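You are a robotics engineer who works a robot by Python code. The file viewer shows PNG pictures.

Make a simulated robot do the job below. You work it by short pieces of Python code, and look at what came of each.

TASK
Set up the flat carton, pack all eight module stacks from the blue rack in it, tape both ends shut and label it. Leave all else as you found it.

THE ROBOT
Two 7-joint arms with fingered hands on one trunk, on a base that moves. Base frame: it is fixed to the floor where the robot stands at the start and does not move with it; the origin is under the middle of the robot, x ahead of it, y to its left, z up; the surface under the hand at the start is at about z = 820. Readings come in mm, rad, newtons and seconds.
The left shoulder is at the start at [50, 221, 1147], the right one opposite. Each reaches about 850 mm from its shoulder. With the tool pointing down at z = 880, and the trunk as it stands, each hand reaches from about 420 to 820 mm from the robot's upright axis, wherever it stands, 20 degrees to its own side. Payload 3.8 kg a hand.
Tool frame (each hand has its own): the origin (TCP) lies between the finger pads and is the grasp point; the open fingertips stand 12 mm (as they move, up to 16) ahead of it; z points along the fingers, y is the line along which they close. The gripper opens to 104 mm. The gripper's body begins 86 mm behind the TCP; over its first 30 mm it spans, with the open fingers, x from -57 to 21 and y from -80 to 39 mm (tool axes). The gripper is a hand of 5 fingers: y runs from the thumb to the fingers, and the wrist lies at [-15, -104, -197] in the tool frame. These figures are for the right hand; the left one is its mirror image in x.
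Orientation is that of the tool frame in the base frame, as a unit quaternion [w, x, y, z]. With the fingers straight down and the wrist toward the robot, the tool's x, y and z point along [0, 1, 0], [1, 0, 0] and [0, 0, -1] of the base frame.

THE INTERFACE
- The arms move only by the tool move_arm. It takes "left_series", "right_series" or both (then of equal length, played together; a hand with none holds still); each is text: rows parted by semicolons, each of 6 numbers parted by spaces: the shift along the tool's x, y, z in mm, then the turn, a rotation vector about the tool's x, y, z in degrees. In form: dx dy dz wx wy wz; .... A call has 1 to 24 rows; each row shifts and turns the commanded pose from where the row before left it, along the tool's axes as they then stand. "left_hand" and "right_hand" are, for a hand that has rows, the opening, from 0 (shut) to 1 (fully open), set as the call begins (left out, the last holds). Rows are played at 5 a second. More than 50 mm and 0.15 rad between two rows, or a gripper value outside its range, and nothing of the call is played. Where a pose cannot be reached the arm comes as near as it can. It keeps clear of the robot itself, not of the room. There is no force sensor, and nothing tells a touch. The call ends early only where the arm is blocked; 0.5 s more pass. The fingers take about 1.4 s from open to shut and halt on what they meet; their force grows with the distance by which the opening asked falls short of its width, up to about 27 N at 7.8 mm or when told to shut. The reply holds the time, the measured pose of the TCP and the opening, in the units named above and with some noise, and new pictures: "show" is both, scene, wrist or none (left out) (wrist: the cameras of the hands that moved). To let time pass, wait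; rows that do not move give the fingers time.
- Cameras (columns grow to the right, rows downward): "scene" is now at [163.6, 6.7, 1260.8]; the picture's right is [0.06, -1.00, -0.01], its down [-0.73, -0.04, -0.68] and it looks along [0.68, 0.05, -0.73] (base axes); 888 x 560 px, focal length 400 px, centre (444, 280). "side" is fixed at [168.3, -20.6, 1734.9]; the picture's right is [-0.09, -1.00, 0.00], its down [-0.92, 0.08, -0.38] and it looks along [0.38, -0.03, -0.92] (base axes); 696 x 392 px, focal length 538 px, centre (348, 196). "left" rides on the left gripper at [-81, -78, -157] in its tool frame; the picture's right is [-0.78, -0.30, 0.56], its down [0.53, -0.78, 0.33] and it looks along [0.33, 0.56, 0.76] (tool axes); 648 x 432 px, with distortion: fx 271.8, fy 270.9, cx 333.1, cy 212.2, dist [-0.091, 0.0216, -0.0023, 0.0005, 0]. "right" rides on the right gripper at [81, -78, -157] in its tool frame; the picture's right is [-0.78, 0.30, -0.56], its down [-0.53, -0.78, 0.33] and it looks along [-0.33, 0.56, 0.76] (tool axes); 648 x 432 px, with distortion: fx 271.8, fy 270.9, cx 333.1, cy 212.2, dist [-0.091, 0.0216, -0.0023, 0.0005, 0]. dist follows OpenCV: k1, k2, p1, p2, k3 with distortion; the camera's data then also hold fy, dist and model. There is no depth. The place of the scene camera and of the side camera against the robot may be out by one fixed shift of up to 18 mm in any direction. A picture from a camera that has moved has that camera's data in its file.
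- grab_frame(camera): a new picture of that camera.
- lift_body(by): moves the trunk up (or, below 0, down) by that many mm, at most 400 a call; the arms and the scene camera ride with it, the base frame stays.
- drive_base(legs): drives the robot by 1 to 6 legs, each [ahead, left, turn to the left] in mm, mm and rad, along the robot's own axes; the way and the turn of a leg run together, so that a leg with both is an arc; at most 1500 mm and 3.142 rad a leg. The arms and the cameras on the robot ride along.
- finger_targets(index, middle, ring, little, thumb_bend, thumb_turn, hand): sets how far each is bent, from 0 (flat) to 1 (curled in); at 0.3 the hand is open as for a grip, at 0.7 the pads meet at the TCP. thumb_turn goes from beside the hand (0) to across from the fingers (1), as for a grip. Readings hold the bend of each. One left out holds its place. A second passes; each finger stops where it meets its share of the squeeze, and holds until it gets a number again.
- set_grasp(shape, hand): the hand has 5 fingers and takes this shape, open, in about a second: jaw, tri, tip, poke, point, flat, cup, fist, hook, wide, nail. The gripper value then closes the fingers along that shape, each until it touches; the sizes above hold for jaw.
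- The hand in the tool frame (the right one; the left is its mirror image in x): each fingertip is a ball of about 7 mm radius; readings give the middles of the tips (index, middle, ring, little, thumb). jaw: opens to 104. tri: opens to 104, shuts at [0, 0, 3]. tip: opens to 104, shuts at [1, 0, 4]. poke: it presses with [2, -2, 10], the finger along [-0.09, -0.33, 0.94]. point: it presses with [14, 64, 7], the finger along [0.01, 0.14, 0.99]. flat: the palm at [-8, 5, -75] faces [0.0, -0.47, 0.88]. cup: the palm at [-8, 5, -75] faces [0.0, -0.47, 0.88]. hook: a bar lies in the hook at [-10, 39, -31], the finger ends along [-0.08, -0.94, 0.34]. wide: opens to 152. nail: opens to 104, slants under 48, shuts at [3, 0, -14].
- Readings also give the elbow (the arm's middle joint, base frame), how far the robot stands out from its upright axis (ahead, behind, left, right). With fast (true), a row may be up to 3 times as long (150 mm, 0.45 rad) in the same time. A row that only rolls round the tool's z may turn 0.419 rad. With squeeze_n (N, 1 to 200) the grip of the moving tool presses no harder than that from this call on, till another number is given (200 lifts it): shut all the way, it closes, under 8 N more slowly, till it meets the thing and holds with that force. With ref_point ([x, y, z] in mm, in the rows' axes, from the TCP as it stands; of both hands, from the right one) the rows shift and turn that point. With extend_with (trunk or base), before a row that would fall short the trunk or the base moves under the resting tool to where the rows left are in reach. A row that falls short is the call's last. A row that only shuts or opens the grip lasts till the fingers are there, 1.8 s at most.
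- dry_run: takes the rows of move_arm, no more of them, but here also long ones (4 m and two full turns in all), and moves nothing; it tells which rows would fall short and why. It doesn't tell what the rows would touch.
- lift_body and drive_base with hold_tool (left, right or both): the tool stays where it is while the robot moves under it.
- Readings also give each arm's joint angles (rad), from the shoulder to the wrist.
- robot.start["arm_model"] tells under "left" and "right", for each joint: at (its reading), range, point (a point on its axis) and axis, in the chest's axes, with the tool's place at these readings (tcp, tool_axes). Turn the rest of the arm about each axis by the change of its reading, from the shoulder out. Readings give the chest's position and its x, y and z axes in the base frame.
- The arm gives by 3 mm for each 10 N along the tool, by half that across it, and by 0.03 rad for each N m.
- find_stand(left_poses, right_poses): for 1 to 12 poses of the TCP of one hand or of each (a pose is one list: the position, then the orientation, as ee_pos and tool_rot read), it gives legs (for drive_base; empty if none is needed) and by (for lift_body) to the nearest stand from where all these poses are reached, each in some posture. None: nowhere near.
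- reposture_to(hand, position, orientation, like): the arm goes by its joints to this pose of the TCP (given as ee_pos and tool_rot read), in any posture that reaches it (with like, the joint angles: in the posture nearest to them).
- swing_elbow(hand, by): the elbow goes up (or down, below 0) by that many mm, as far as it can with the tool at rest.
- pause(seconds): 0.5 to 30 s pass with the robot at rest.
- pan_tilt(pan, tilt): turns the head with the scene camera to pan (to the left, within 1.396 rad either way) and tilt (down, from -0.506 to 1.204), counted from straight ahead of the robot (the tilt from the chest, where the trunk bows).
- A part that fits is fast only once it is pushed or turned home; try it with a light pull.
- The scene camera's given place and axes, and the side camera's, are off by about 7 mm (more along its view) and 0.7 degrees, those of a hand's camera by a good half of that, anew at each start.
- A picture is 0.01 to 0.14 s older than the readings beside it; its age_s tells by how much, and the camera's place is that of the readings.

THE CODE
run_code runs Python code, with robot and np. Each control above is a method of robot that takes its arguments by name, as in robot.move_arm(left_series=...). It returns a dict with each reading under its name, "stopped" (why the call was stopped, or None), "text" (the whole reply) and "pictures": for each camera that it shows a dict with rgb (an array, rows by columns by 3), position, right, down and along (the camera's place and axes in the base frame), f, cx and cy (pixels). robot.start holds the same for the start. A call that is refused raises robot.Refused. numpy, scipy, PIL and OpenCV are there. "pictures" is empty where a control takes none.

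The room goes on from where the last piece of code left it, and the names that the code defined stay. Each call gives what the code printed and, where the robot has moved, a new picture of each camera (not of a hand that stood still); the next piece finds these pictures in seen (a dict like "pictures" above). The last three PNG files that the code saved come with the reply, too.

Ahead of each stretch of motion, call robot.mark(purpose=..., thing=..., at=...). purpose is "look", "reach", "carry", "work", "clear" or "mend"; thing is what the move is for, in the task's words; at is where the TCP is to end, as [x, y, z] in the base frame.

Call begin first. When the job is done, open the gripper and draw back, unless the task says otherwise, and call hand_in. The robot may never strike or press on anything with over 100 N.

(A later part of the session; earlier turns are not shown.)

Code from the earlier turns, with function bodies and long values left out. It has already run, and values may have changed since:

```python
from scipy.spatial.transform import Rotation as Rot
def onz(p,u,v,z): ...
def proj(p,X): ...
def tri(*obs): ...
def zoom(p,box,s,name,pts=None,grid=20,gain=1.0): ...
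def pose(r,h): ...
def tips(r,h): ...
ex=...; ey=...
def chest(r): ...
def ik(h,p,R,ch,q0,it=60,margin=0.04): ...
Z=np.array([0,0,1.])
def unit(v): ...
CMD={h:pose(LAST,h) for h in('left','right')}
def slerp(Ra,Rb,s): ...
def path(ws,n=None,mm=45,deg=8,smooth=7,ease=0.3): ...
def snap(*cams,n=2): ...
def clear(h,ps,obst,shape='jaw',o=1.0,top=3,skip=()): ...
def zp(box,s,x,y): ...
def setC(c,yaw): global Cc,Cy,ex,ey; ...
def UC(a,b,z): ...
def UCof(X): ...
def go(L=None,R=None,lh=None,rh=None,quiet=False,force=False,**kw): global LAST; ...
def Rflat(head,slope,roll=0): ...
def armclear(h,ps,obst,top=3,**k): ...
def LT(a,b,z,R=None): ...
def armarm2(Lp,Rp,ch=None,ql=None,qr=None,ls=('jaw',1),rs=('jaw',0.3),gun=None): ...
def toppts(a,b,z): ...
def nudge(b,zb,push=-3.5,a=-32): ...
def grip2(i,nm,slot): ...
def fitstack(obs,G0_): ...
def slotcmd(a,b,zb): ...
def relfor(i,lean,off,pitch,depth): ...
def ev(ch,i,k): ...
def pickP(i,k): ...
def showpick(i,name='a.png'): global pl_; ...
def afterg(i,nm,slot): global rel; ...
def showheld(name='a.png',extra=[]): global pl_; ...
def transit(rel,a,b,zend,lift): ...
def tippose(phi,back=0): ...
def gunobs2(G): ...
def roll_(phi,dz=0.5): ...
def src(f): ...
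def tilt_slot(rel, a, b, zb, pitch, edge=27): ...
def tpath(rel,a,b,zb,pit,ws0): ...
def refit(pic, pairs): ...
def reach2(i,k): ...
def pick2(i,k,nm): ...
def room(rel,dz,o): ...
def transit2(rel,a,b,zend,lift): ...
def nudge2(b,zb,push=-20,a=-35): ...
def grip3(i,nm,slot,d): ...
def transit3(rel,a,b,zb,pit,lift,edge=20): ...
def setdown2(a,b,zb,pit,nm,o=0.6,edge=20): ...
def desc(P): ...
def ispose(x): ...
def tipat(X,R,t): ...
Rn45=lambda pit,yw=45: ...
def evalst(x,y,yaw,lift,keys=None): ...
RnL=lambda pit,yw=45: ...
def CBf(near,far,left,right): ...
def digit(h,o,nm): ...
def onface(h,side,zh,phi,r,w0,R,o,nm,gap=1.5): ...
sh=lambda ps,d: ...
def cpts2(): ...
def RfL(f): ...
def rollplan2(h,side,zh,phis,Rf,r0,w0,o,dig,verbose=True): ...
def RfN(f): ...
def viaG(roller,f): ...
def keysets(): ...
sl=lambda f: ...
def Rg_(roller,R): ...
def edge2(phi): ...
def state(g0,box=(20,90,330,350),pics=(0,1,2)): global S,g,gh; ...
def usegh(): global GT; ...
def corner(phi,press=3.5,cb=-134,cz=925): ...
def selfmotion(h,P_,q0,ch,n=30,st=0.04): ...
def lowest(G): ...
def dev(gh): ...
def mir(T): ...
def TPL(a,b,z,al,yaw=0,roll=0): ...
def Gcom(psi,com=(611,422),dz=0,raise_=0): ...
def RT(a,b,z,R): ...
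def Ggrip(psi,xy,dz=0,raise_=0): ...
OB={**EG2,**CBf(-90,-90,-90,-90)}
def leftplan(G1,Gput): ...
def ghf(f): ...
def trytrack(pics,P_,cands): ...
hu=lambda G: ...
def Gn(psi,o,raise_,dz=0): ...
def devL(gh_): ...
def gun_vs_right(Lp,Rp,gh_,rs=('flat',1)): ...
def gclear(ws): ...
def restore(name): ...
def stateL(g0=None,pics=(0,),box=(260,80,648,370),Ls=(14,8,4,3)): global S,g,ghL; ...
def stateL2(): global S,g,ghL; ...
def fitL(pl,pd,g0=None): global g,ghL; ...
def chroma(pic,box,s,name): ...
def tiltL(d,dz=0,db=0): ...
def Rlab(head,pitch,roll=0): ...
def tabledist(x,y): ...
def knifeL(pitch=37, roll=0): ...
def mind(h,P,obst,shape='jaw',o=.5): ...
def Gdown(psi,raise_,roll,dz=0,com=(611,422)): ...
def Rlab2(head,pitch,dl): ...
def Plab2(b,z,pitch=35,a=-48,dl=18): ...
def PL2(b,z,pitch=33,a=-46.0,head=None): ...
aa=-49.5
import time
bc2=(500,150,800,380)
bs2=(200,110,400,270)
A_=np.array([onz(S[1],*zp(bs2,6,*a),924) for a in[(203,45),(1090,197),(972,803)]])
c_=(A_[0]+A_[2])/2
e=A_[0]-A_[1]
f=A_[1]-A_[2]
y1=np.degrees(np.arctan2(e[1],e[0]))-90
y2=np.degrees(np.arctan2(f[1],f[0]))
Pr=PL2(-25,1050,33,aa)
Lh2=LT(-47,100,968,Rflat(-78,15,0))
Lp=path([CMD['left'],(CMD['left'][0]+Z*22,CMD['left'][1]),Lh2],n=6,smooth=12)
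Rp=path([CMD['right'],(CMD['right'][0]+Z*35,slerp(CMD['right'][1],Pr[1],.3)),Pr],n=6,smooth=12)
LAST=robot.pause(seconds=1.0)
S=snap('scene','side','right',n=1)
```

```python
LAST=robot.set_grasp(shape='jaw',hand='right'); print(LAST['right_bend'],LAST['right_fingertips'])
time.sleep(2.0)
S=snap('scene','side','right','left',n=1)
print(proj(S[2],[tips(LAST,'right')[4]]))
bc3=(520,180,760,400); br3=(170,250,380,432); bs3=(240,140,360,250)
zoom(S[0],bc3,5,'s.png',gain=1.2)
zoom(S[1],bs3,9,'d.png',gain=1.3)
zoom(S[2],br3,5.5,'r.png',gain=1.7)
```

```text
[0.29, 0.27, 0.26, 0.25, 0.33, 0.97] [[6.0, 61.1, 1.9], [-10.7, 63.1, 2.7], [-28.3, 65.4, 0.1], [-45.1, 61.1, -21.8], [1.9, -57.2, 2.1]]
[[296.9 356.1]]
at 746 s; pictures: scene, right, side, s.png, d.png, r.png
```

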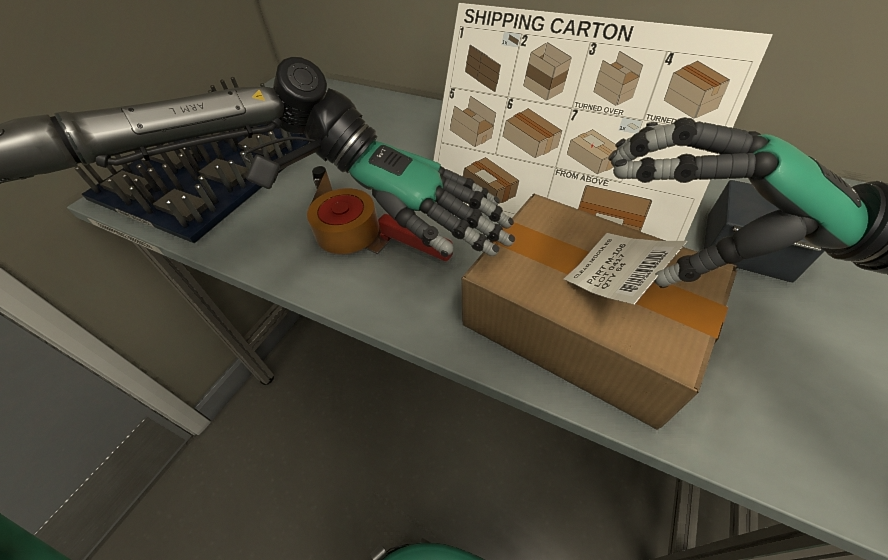

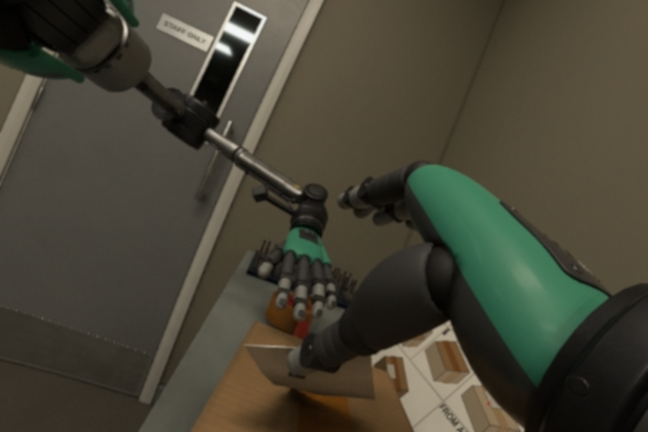

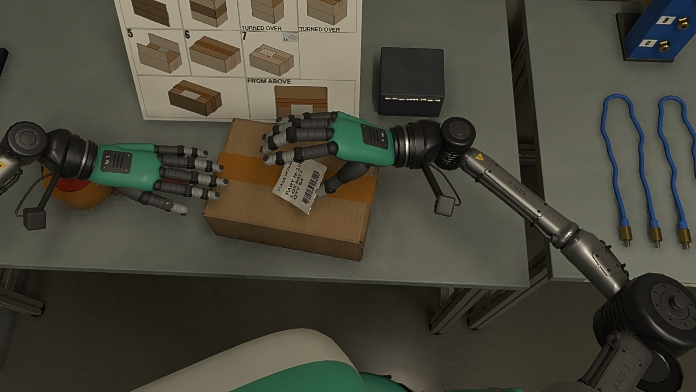

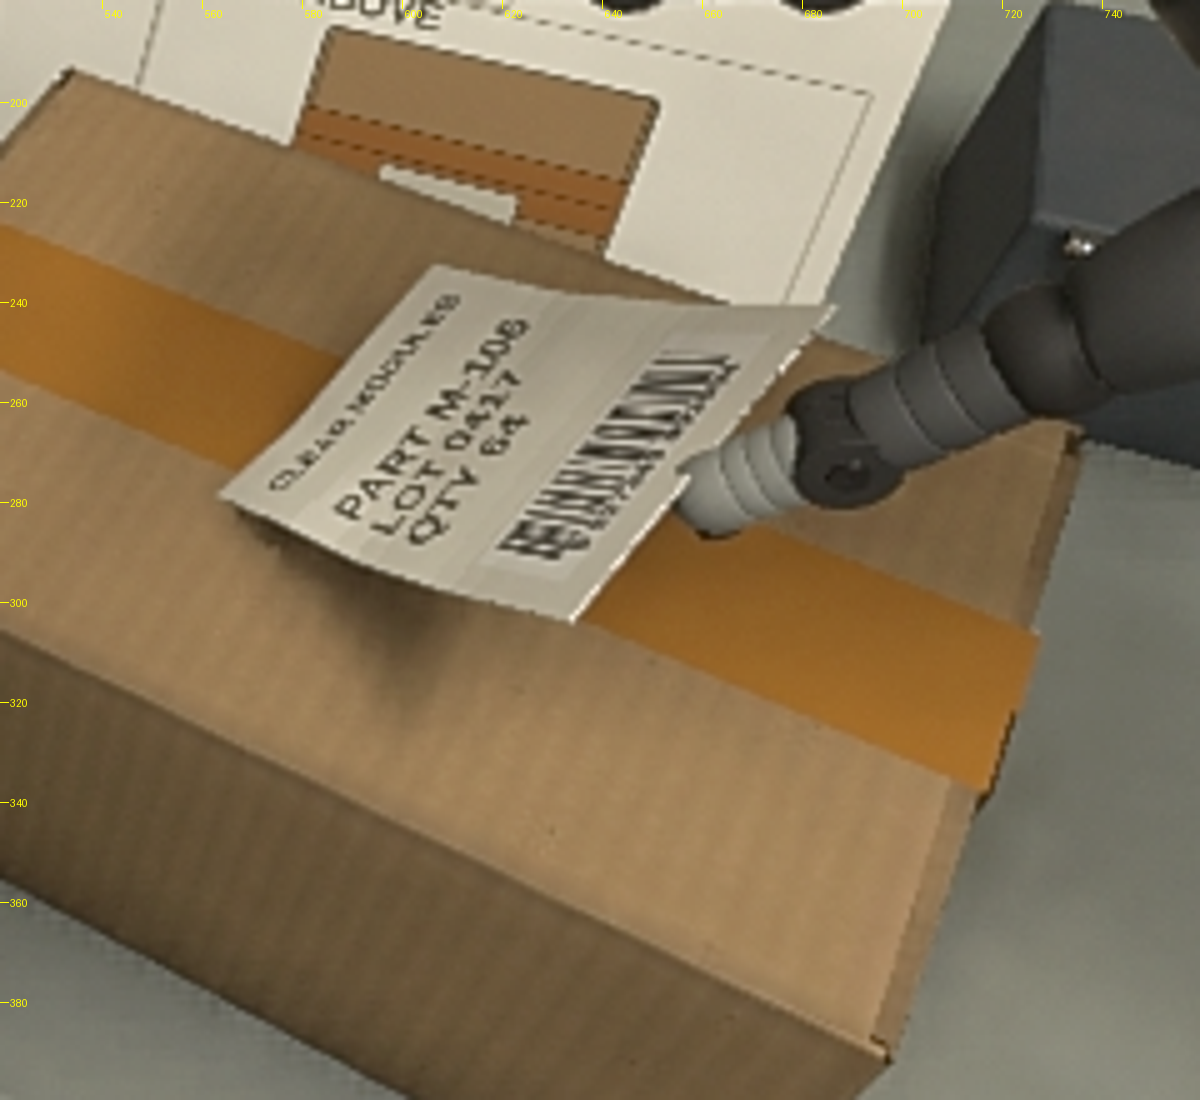

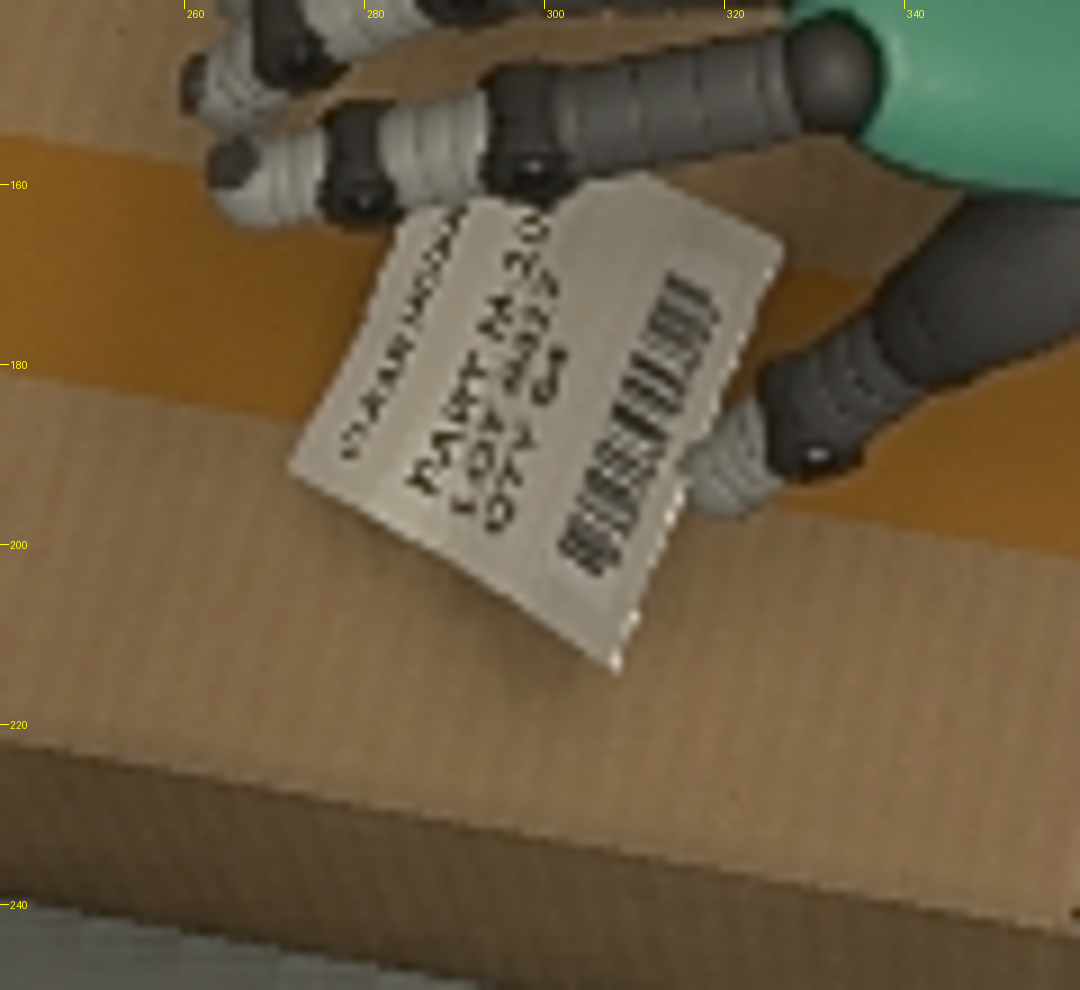

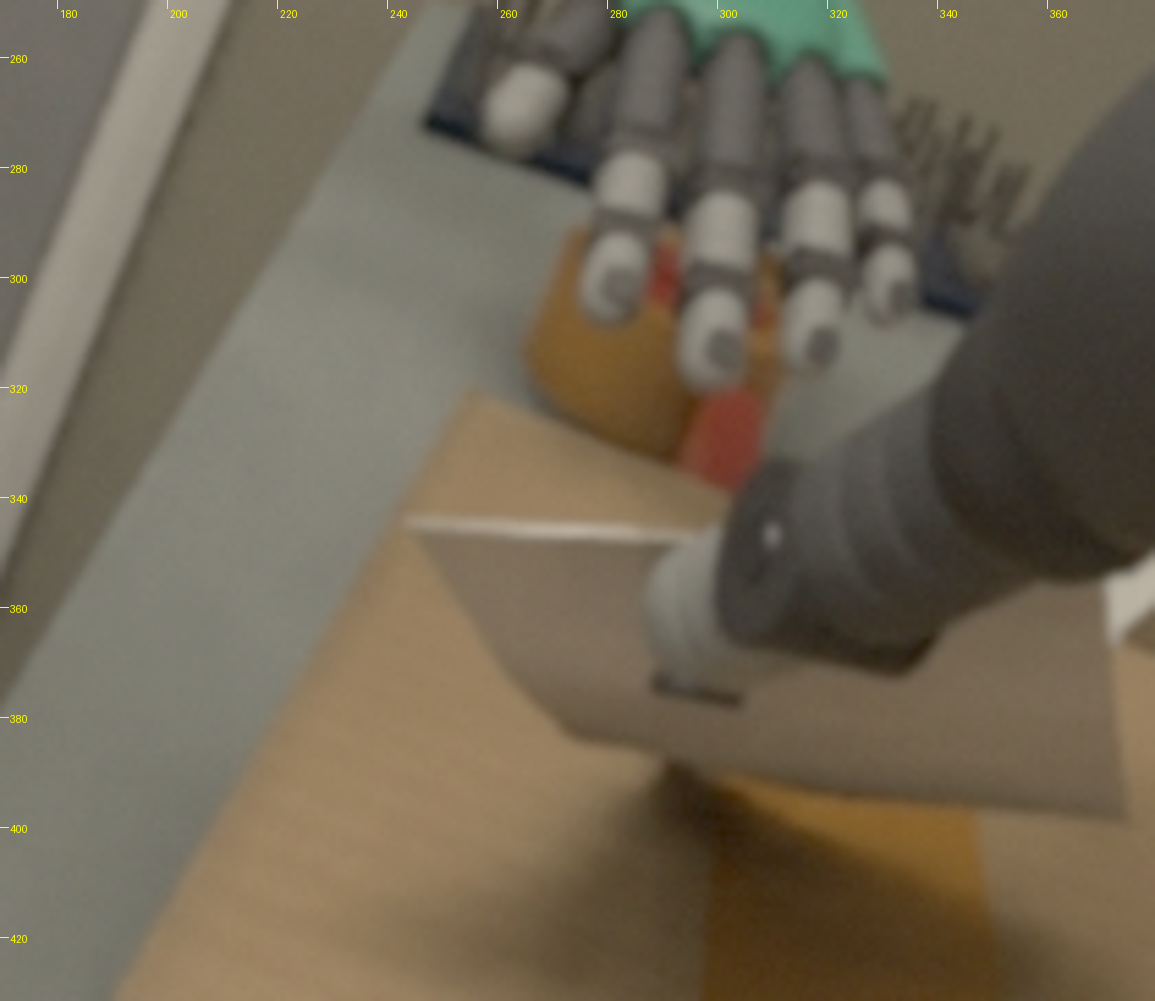

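```python
C={}
X,e=tri((S[0],*zp(bc3,5,572,622)),(S[1],*zp(bs3,9,617,672)),(S[2],*zp(br3,5.5,405,522))); C['nl']=X; print('nl',UCof(X).round(1),e)
X,e=tri((S[0],*zp(bc3,5,836,308)),(S[1],*zp(bs3,9,783,245))); C['nr']=X; print('nr',UCof(X).round(1),e)
X,e=tri((S[0],*zp(bc3,5,219,494)),(S[1],*zp(bs3,9,288,465))); C['fl']=X; print('fl',UCof(X).round(1),e)
Pn=pose(LAST,'right'); th=Pn[0]+Pn[1]@np.array([0,-59.5,2]); print('thumb',UCof(th).round(1))
ed=unit(C['nl']-C['nr']); print('edge dir (carton)',np.round([ed@ex,ed@ey,ed[2]],3),'in tool',(ed@Pn[1]).round(3),np.linalg.norm(C['nl']-C['nr']))
for k in C: print(k,((C[k]-Pn[0])@Pn[1]).round(1))
pl=S[3]; zoom(pl,(200,40,400,220),6,'l.png',gain=2,pts=proj(pl,list(C.values())+[th]))
```

```text
nl [-81.9 -47.1 989.9] [0.5, 1.1, 1.0]
nr [ -17.4  -62.7 1023.4] [0.5, 0.5]
fl [-33.   29.8 926.7] [0.3, 0.3]
thumb [-48.2 -59.  999.9]
edge dir (carton) [-0.9  0.2 -0.5] in tool [ 0.7 -0.2  0.7] 74.29580788394932
nl [ 26.4 -60.8  28. ]
nr [-23.8 -42.4 -23.6]
fl [-53.  -72.1 104.5]
at 746 s; pictures: l.png
```

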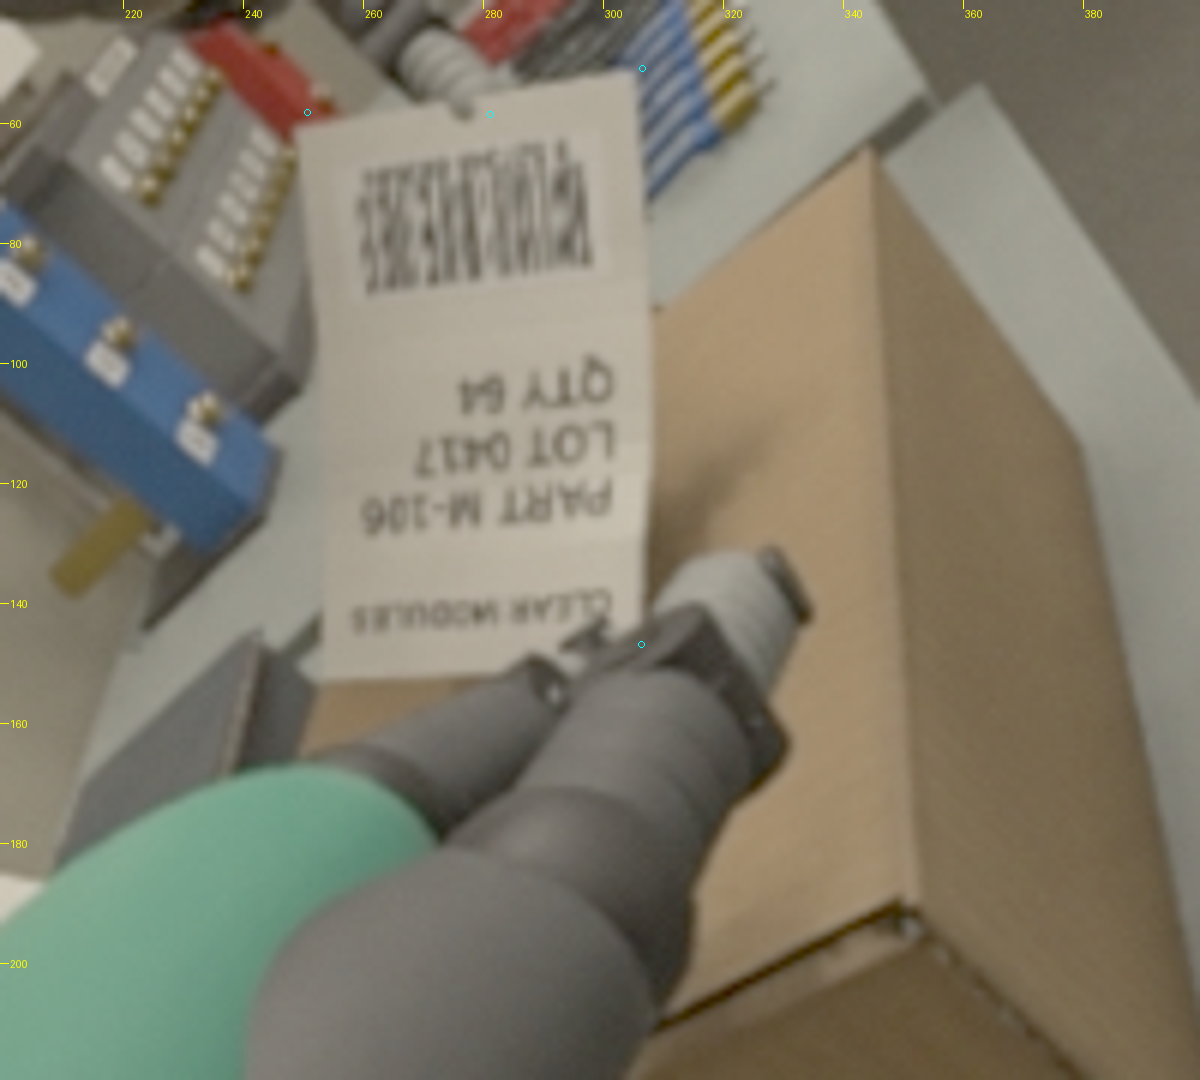

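```python
bl=(200,40,400,220)
def T3(*obs):
    X,e=tri(*obs); print(UCof(X).round(1),np.round(e,1)); return X
C['nl']=T3((S[0],*zp(bc3,5,572,622)),(S[1],*zp(bs3,9,617,672)),(S[2],*zp(br3,5.5,405,522)),(S[3],*zp(bl,6,632,68)))
C['nr']=T3((S[0],*zp(bc3,5,836,308)),(S[1],*zp(bs3,9,783,245)),(S[3],*zp(bl,6,296,130)))
C['fr']=T3((S[0],*zp(bc3,5,435,264)),(S[3],*zp(bl,6,323,681)))
# corners of the bar code block
b1=T3((S[0],*zp(bc3,5,497,548)),(S[1],*zp(bs3,9,557,543)),(S[3],*zp(bl,6,592,264)))
b2=T3((S[0],*zp(bc3,5,560,560)),(S[1],*zp(bs3,9,603,578)),(S[3],*zp(bl,6,570,140)))
b3=T3((S[0],*zp(bc3,5,663,353)),(S[1],*zp(bs3,9,672,272)),(S[3],*zp(bl,6,365,293)))
P_=np.array([C['nl'],C['nr'],b1,b2,b3]); nrm=np.linalg.svd(P_-P_.mean(0))[2][2]; nrm*=np.sign(nrm[2])
ed=unit(C['nl']-C['nr']); nrm=unit(nrm-ed*(nrm@ed)); fw=np.cross(ed,nrm)
FL=np.column_stack([ed,nrm,fw]); print('label axes in carton',(np.array([ex,ey,Z])@FL).T.round(2).tolist()); FLt=Pn[1].T@FL; print('in tool',FLt.T.round(2).tolist())
Et=((C['nl']+C['nr'])/2-Pn[0])@Pn[1]; print('edge middle in tool',Et.round(1),'thumb in label',((th-(C['nl']+C['nr'])/2)@FL).round(1))
def Phang(a,b,z,slope,head=None):
    F=Rlab(90+Cy if head is None else head,slope); R=F@FLt.T; return (UC(a,b,z)-R@Et,R)
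for sl_,z_ in[(35,1008),(45,955),(70,948),(90,945)]:
    P=Phang(-48,-50,z_,sl_); q=ik('right',*P,chest(LAST),LAST['right_joint angles']); print(sl_,desc(P),q[0].round(2),round(q[1]),'wrist',UCof(q[3][5]).round()); clear('right',[P],OB,'jaw',1,top=4)
```

```text
[-81.5 -47.2 990.4] [0.6 1.6 0.6 1.4]
[ -14.9  -62.3 1021.8] [1.2 1.5 2.1]
[ 37.7  11.5 952.2] [0.6 0.6]
[-55.3 -29.5 971.8] [0.8 0.7 0.8]
[-65.8 -40.8 988.8] [1.6 0.9 2.4]
[-10.3 -40.6 993.4] [0.7 1.4 1.9]
label axes in carton [[-0.89, 0.2, -0.42], [-0.1, 0.8, 0.59], [0.45, 0.57, -0.69]]
in tool [[0.7, -0.22, 0.68], [-0.04, 0.94, 0.35], [-0.71, -0.27, 0.65]]
edge middle in tool [ -0.2 -52.    2.1] thumb in label [ 1.7 -7.1  1.8]
35 p=[503.0, 26.0, 1056.0] y=[0.3, 0.24, 0.92] z=[-0.45, 0.89, -0.09] [ 1.   0.6 -1.1  1.3  0.   1.4  1.7] 0 wrist [  86. -203.  971.]
right clear: [((36, 'wrist', 0), 'farW'), ((38, 'wrist', 0), 'rightF'), ((38, 'wrist', 0), 'rightW'), ((40, 'wrist', 0), 'farF')]
45 p=[506.0, 34.0, 1000.0] y=[0.34, 0.39, 0.85] z=[-0.46, 0.86, -0.21] [ 1.   0.6 -1.2  1.2 -0.1  1.3  1.8] 0 wrist [  86. -208.  945.]
right clear: [((15, 'thumb', 0), 'nearF'), ((18, 'thumb', 0), 'rightF'), ((18, 'wrist', 0), 'farF'), ((19, 'wrist', 0), 'rightW')]
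70 p=[510.0, 50.0, 979.0] y=[0.43, 0.7, 0.57] z=[-0.5, 0.71, -0.49] [ 1.2  0.7 -1.4  1.4 -0.3  1.1  2.1] 0 wrist [  86. -197. 1006.]
right clear: [((10, 'thumb', 0), 'nearF'), ((13, 'thumb', 0), 'rightF'), ((35, 'thumb', 0), 'farF'), ((38, 'thumb', 0), 'nearW')]
90 p=[512.0, 58.0, 961.0] y=[0.47, 0.84, 0.27] z=[-0.56, 0.52, -0.65] [ 1.4  0.7 -1.6  1.4 -0.5  1.   2.4] 0 wrist [  86. -168. 1050.]
right clear: [((10, 'thumb', 0), 'nearF'), ((13, 'thumb', 0), 'rightF'), ((25, 'ring', 0), 'farF'), ((27, 'ring', 0), 'leftF')]
at 746 s; pictures: none, as the robot has not moved
```

```python
Ph=Phang(-48,-22,1028,36)
R0=CMD['right']; Em=R0[0]+R0[1]@Et
def EP(X,R): return (X-R@Et,R)
wr=[R0,EP(Em+Z*18+ey*4,slerp(R0[1],Ph[1],.25)),EP((Em+UC(-48,-22,1028))/2+Z*16,slerp(R0[1],Ph[1],.65)),Ph]
Rp=path(wr,n=10,smooth=12); clear('right',Rp,OB,'jaw',1,top=3); armclear('right',Rp,OB); armarm2([CMD['left']],Rp,ls=('flat',1),rs=('jaw',1))
robot.mark(purpose='mend',thing='label, hang it square over its spot',at=[float(x) for x in Ph[0].round()])
go(R=Rp); time.sleep(1.5)
S=snap('scene','side','right','left',n=1)
tg=[UC(-48+da,db,925) for da in(-38.5,38.5) for db in(-56.5,56.5)]
bc3=(480,180,720,400); bs3=(220,130,340,240); bl=(220,20,420,200)
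zoom(S[0],bc3,5,'s.png',gain=1.2,pts=proj(S[0],tg))
zoom(S[1],bs3,9,'d.png',gain=1.3,pts=proj(S[1],tg))
zoom(S[3],bl,6,'l.png',gain=2)
```

```text
right clear: [((30, 'wrist', 9), 'farW'), ((33, 'wrist', 9), 'farF'), ((33, 'wrist', 9), 'rightF')]
right arm clear: [((38, 9, 9), 'farW'), ((40, 9, 9), 'rightW'), ((41, 9, 9), 'farF')]
arm-arm (121, 'mid', 'thumb', 9)
left [525.9 256.2 923.7] err [ 1.4 -2.  -0.2] 0.4deg w 0.0 q [1.37, 1.18, -1.48, 1.65, -0.82, 1.11, 1.73] elb [256.0, 539.0, 1149.0]
right [ 510.1   53.3 1075.2] err [-1.1 -0.1 -0.7] 0.3deg w 96.5 q [1.0, 0.57, -1.1, 1.31, -0.0, 1.28, 1.76] elb [294.0, -298.0, 1039.0]
t 748.8 stopped None chest [59.8, 69.3, 1193.4] base [62.7, 72.8, -0.049]
at 751 s; pictures: scene, right, side, s.png, d.png, l.png
```

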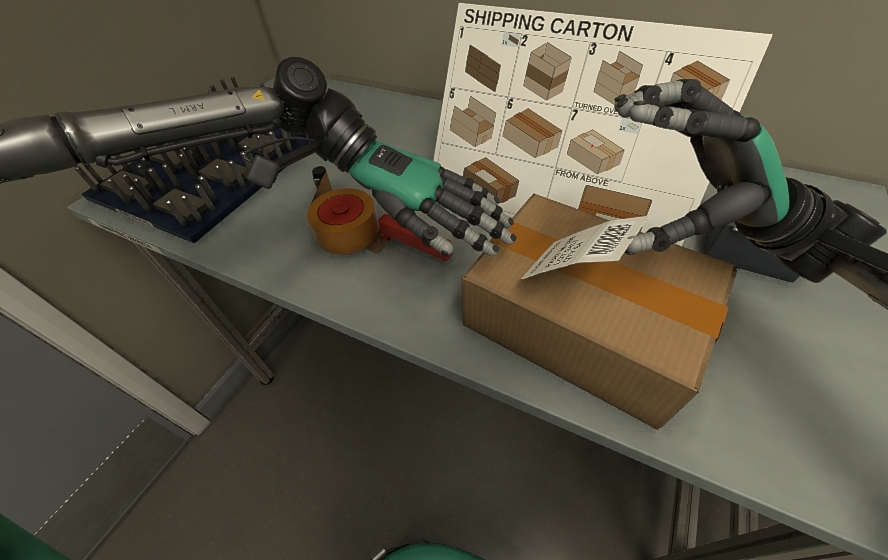

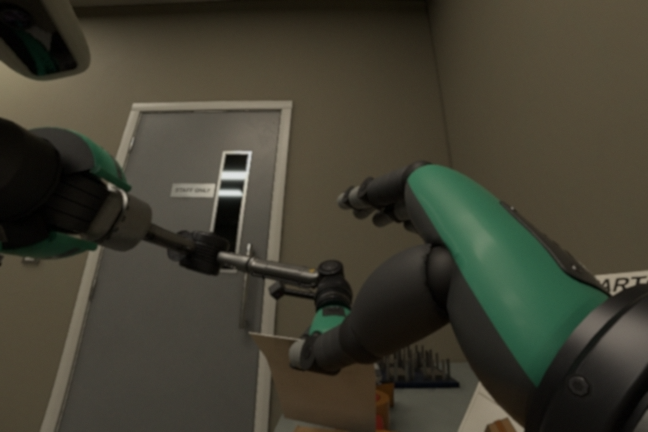

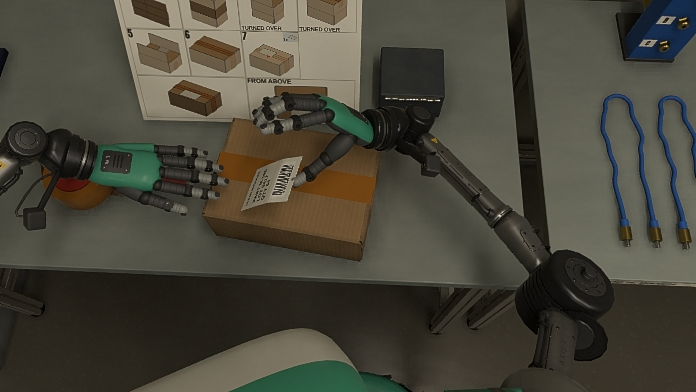

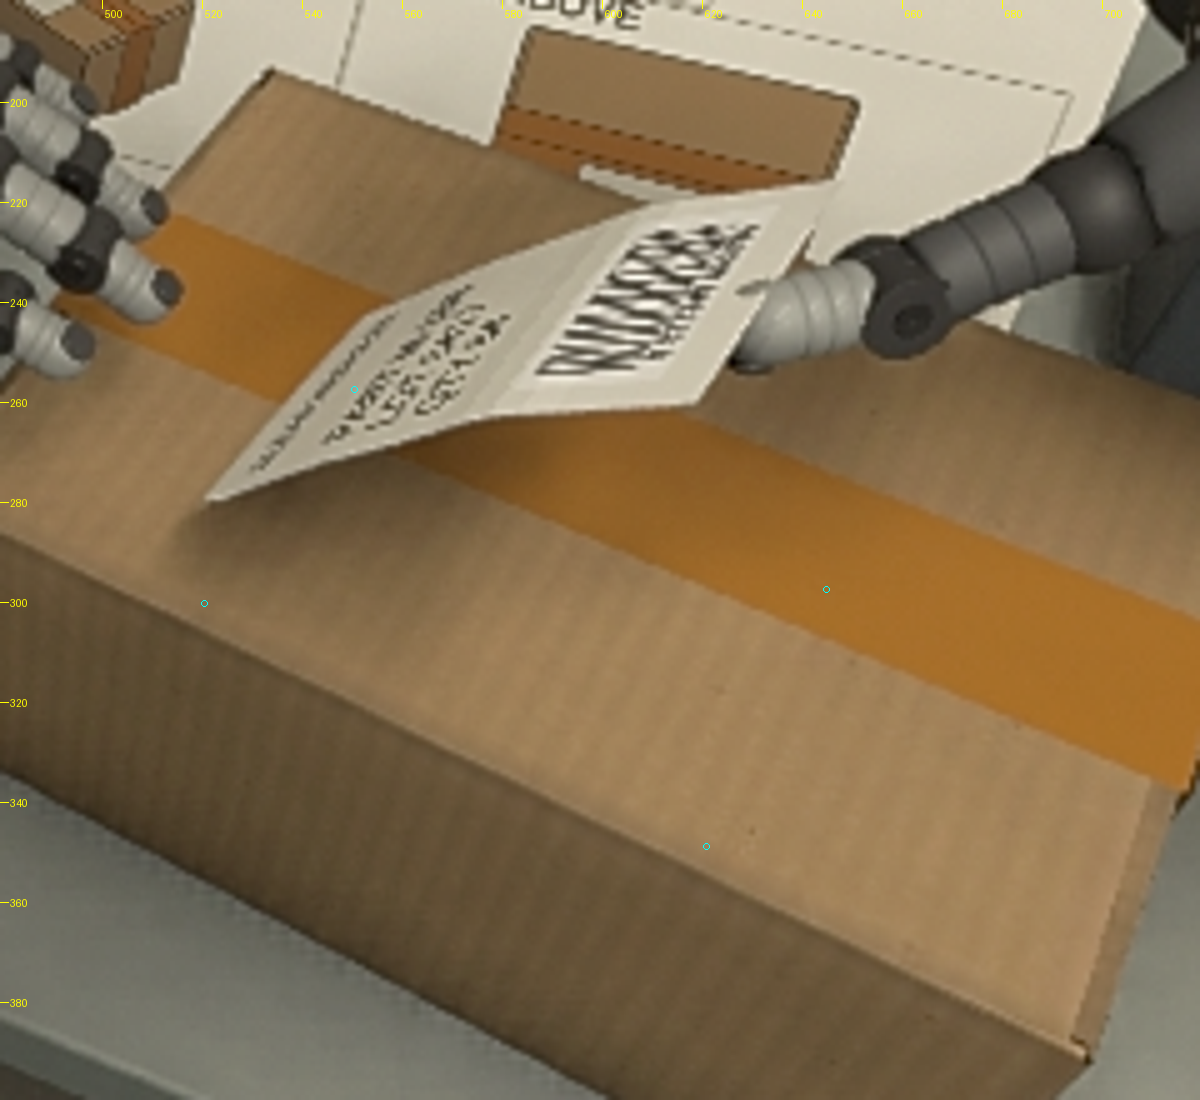

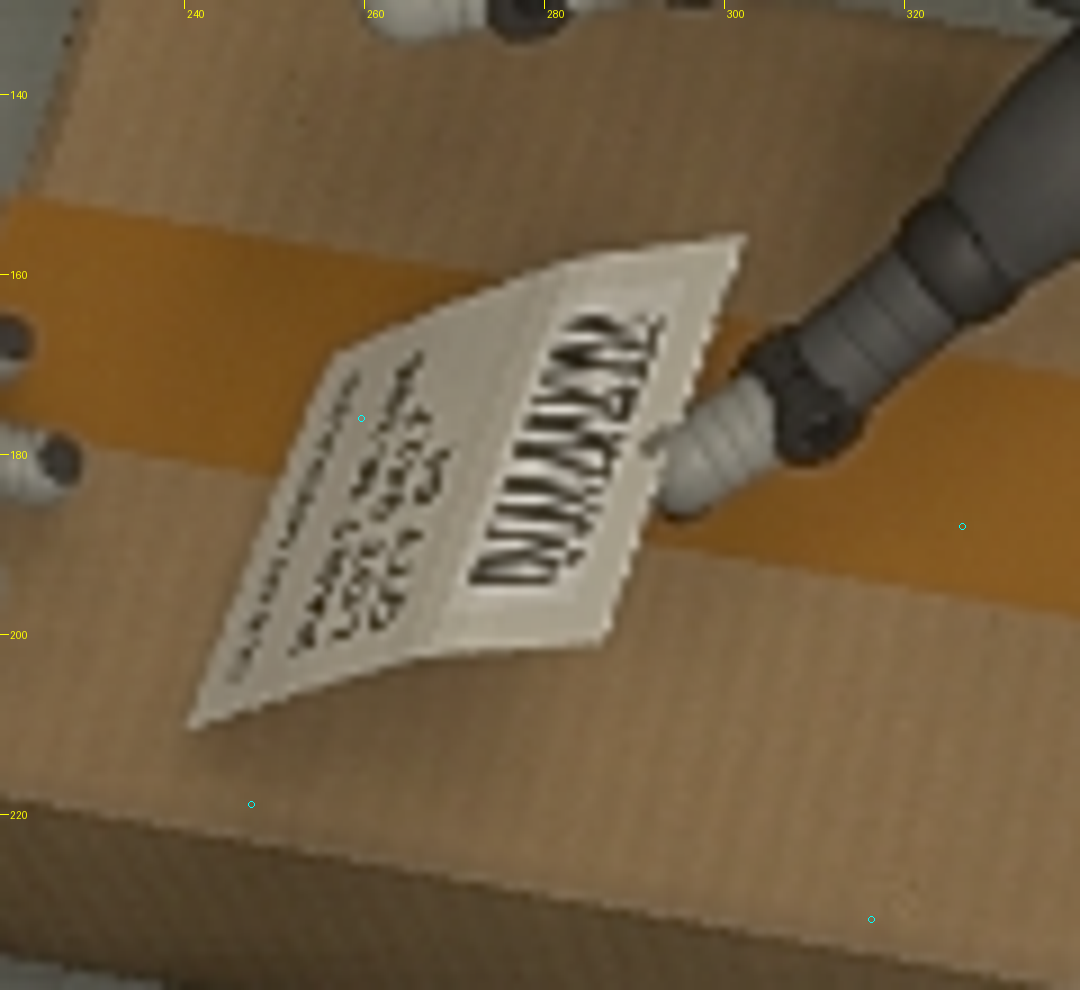

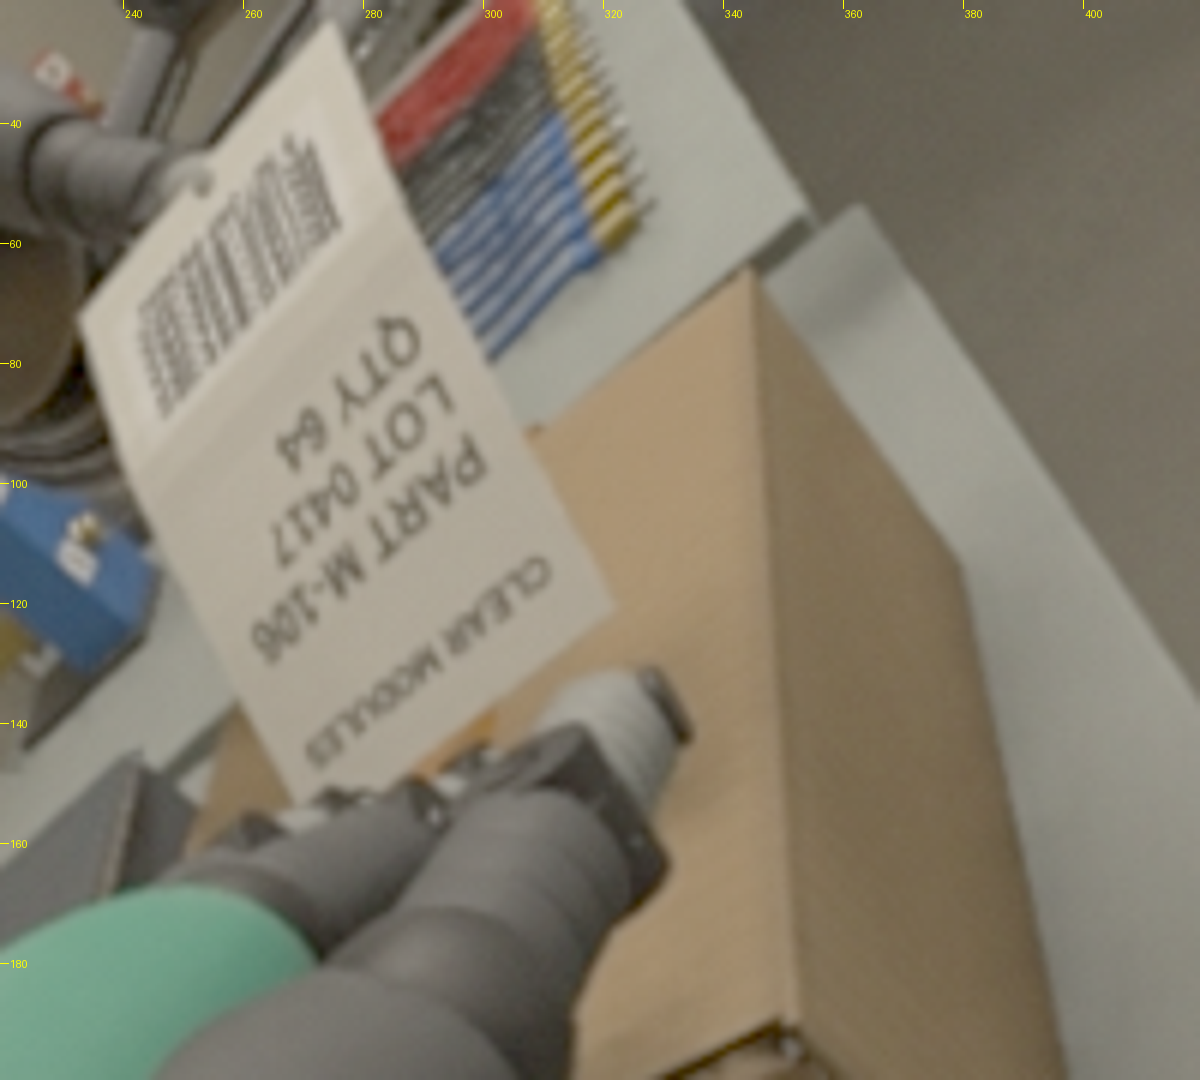

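```python
C['nl']=T3((S[0],*zp(bc3,5,698,404)),(S[1],*zp(bs3,9,604,646)),(S[3],*zp(bl,6,327,17)))
C['nr']=T3((S[0],*zp(bc3,5,838,178)),(S[1],*zp(bs3,9,747,234)),(S[3],*zp(bl,6,77,320)))
C['fl']=T3((S[0],*zp(bc3,5,203,501)),(S[1],*zp(bs3,9,186,729)),(S[3],*zp(bl,6,617,610)))
C['fr']=T3((S[0],*zp(bc3,5,360,318)),(S[1],*zp(bs3,9,337,355)))
k1=T3((S[0],*zp(bc3,5,485,418)),(S[1],*zp(bs3,9,415,660)))
k2=T3((S[0],*zp(bc3,5,630,208)),(S[1],*zp(bs3,9,570,259)),(S[3],*zp(bl,6,130,472)))
Pn=pose(LAST,'right'); print('edge middle',UCof(Pn[0]+Pn[1]@Et).round(1))
e1=unit(C['nl']-C['nr']); e2=unit(C['fl']-C['fr'])
for e in(e1,e2): print(np.round([e@ex,e@ey,e[2]],3))
d=(C['fl']+C['fr']-C['nl']-C['nr'])/2; print(np.round([d@ex,d@ey,d[2]],1))
print(UCof(onz(S[0],*zp(bc3,5,1091,1059),924)),UCof(onz(S[0],*zp(bc3,5,100,584),924)),UCof(onz(S[0],*zp(bc3,5,272,67),924)))
```

```text
[ -84.1  -20.6 1035.6] [1.2 2.  2.1]
[  -7.6  -23.8 1029.3] [0.8 1.4 2. ]
[-84.3  62.3 956.3] [0.9 1.1 1.2]
[ -6.5  59.3 945.2] [0.6 0.6]
[ -87.4   11.3 1016.6] [1.4 1.4]
[  -9.4    8.6 1008.5] [2.  1.3 1.7]
edge middle [ -48.8  -22.4 1027.2]
[-1.   0.   0.1]
[-1.   0.   0.1]
[  0.4  83.  -81.7]
[ -91.2 -130.6  924. ] [-93.5  79.3 924. ] [ 92.6 129.5 924. ]
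at 751 s; pictures: none, as the robot has not moved
```

```python
Pm=np.array([C['nl'],C['nr'],k1,k2,C['fl'],C['fr']]); cen=(C['nl']+C['nr'])/2
mid3=[(Pm[i]+Pm[i+1])/2 for i in(0,2,4)]
Q=np.array([cen+ey*((m-cen)@ey)+Z*(m-cen)[2]+ex*sg*38.5 for m in mid3 for sg in(-1,1)])
Rc,rs=Rot.align_vectors(Q-Q.mean(0),Pm-Pm.mean(0)); Rc=Rc.as_matrix(); print(np.degrees(np.array([ex,ey,Z])@Rot.from_matrix(Rc).as_rotvec()).round(1),rs)
d1=mid3[1]-mid3[0]; s1=np.degrees(np.arctan2(-d1[2],d1@ey)); print('tab slope',s1)
FLt=(Rc@Pn[1]).T@Rlab(90+Cy,s1); Et=(cen-Z*2-Pn[0])@Pn[1]; print(Et)
def lay(phi2,phi1,a=-47.5,dz=1.5):
    kb=56.5-76.5*np.cos(np.radians(phi2)); kz=925+76.5*np.sin(np.radians(phi2))
    return Phang(a,kb-37.5*np.cos(np.radians(phi1)),kz+37.5*np.sin(np.radians(phi1))+dz,phi1)
wr=[CMD['right'],lay(50,33,dz=12),lay(49,33),lay(35,36),lay(20,40),lay(8,44),lay(1,46)]
Rp=path(wr,n=12,smooth=6)
RL=Rflat(-82,12,0)
Lp=path([CMD['left'],LT(-47,80,968,Rflat(-80,14,0)),LT(-47,45,958,RL),LT(-47,5,945,RL)],n=12,smooth=15)
Lp=[CMD['left']]*3+path([CMD['left'],LT(-47,70,966,Rflat(-80,14,0)),LT(-47,32,950,RL)],n=9,smooth=15)
clear('right',Rp,OB,'jaw',1,top=4); armclear('right',Rp,OB); armarm2(Lp,Rp,ls=('flat',1),rs=('jaw',1))
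print([UCof(p+R@Et).round().tolist() for p,R in Rp])
```

```text
[-0.1 -4.6  3.5] 6.601071900041172
tab slope 31.717863047600673
[ -1.1 -48.3  -0. ]
right clear: [((12, 'thumb', 11), 'nearF'), ((15, 'thumb', 11), 'rightF'), ((23, 'wrist', 4), 'farW'), ((25, 'wrist', 4), 'rightW')]
right arm clear: [((31, 9, 4), 'farW'), ((33, 9, 4), 'farF'), ((33, 9, 4), 'rightF')]
arm-arm (59, 'ring', 'ring', 11)
[[-46.0, -22.0, 1028.0], [-46.0, -23.0, 1024.0], [-47.0, -24.0, 1019.0], [-47.0, -26.0, 1010.0], [-48.0, -30.0, 1000.0], [-47.0, -36.0, 992.0], [-48.0, -40.0, 984.0], [-48.0, -43.0, 978.0], [-48.0, -45.0, 971.0], [-48.0, -46.0, 965.0], [-48.0, -46.0, 960.0], [-48.0, -46.0, 955.0]]
at 751 s; pictures: none, as the robot has not moved
```

```python
robot.mark(purpose='carry',thing='label',at=[float(x) for x in Rp[-1][0].round()])
go(L=Lp,R=Rp)
S=snap('scene','side','right','left',n=2)
bc3=(490,210,720,400); bs3=(220,140,350,250)
zoom(S[0],bc3,5.5,'s.png',gain=1.2,pts=proj(S[0],tg))
zoom(S[1],bs3,9,'d.png',gain=1.3,pts=proj(S[1],tg))
```

```text
left [513.1 190.2 899. ] err [ 0.5 -0.1 -1.8] 0.1deg w 0.0 q [1.35, 1.06, -1.54, 1.68, -0.81, 1.0, 1.73] elb [285.0, 522.0, 1137.0]
right [500.4  42.6 996.2] err [-0.3 -0.2  1.4] 0.2deg w 102.9 q [1.04, 0.59, -1.23, 1.22, -0.17, 1.35, 1.81] elb [293.0, -301.0, 1046.0]
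t 754.4 stopped None chest [61.5, 68.8, 1192.2] base [62.7, 72.8, -0.049]
at 754 s; pictures: scene, right, left, side, s.png, d.png
```

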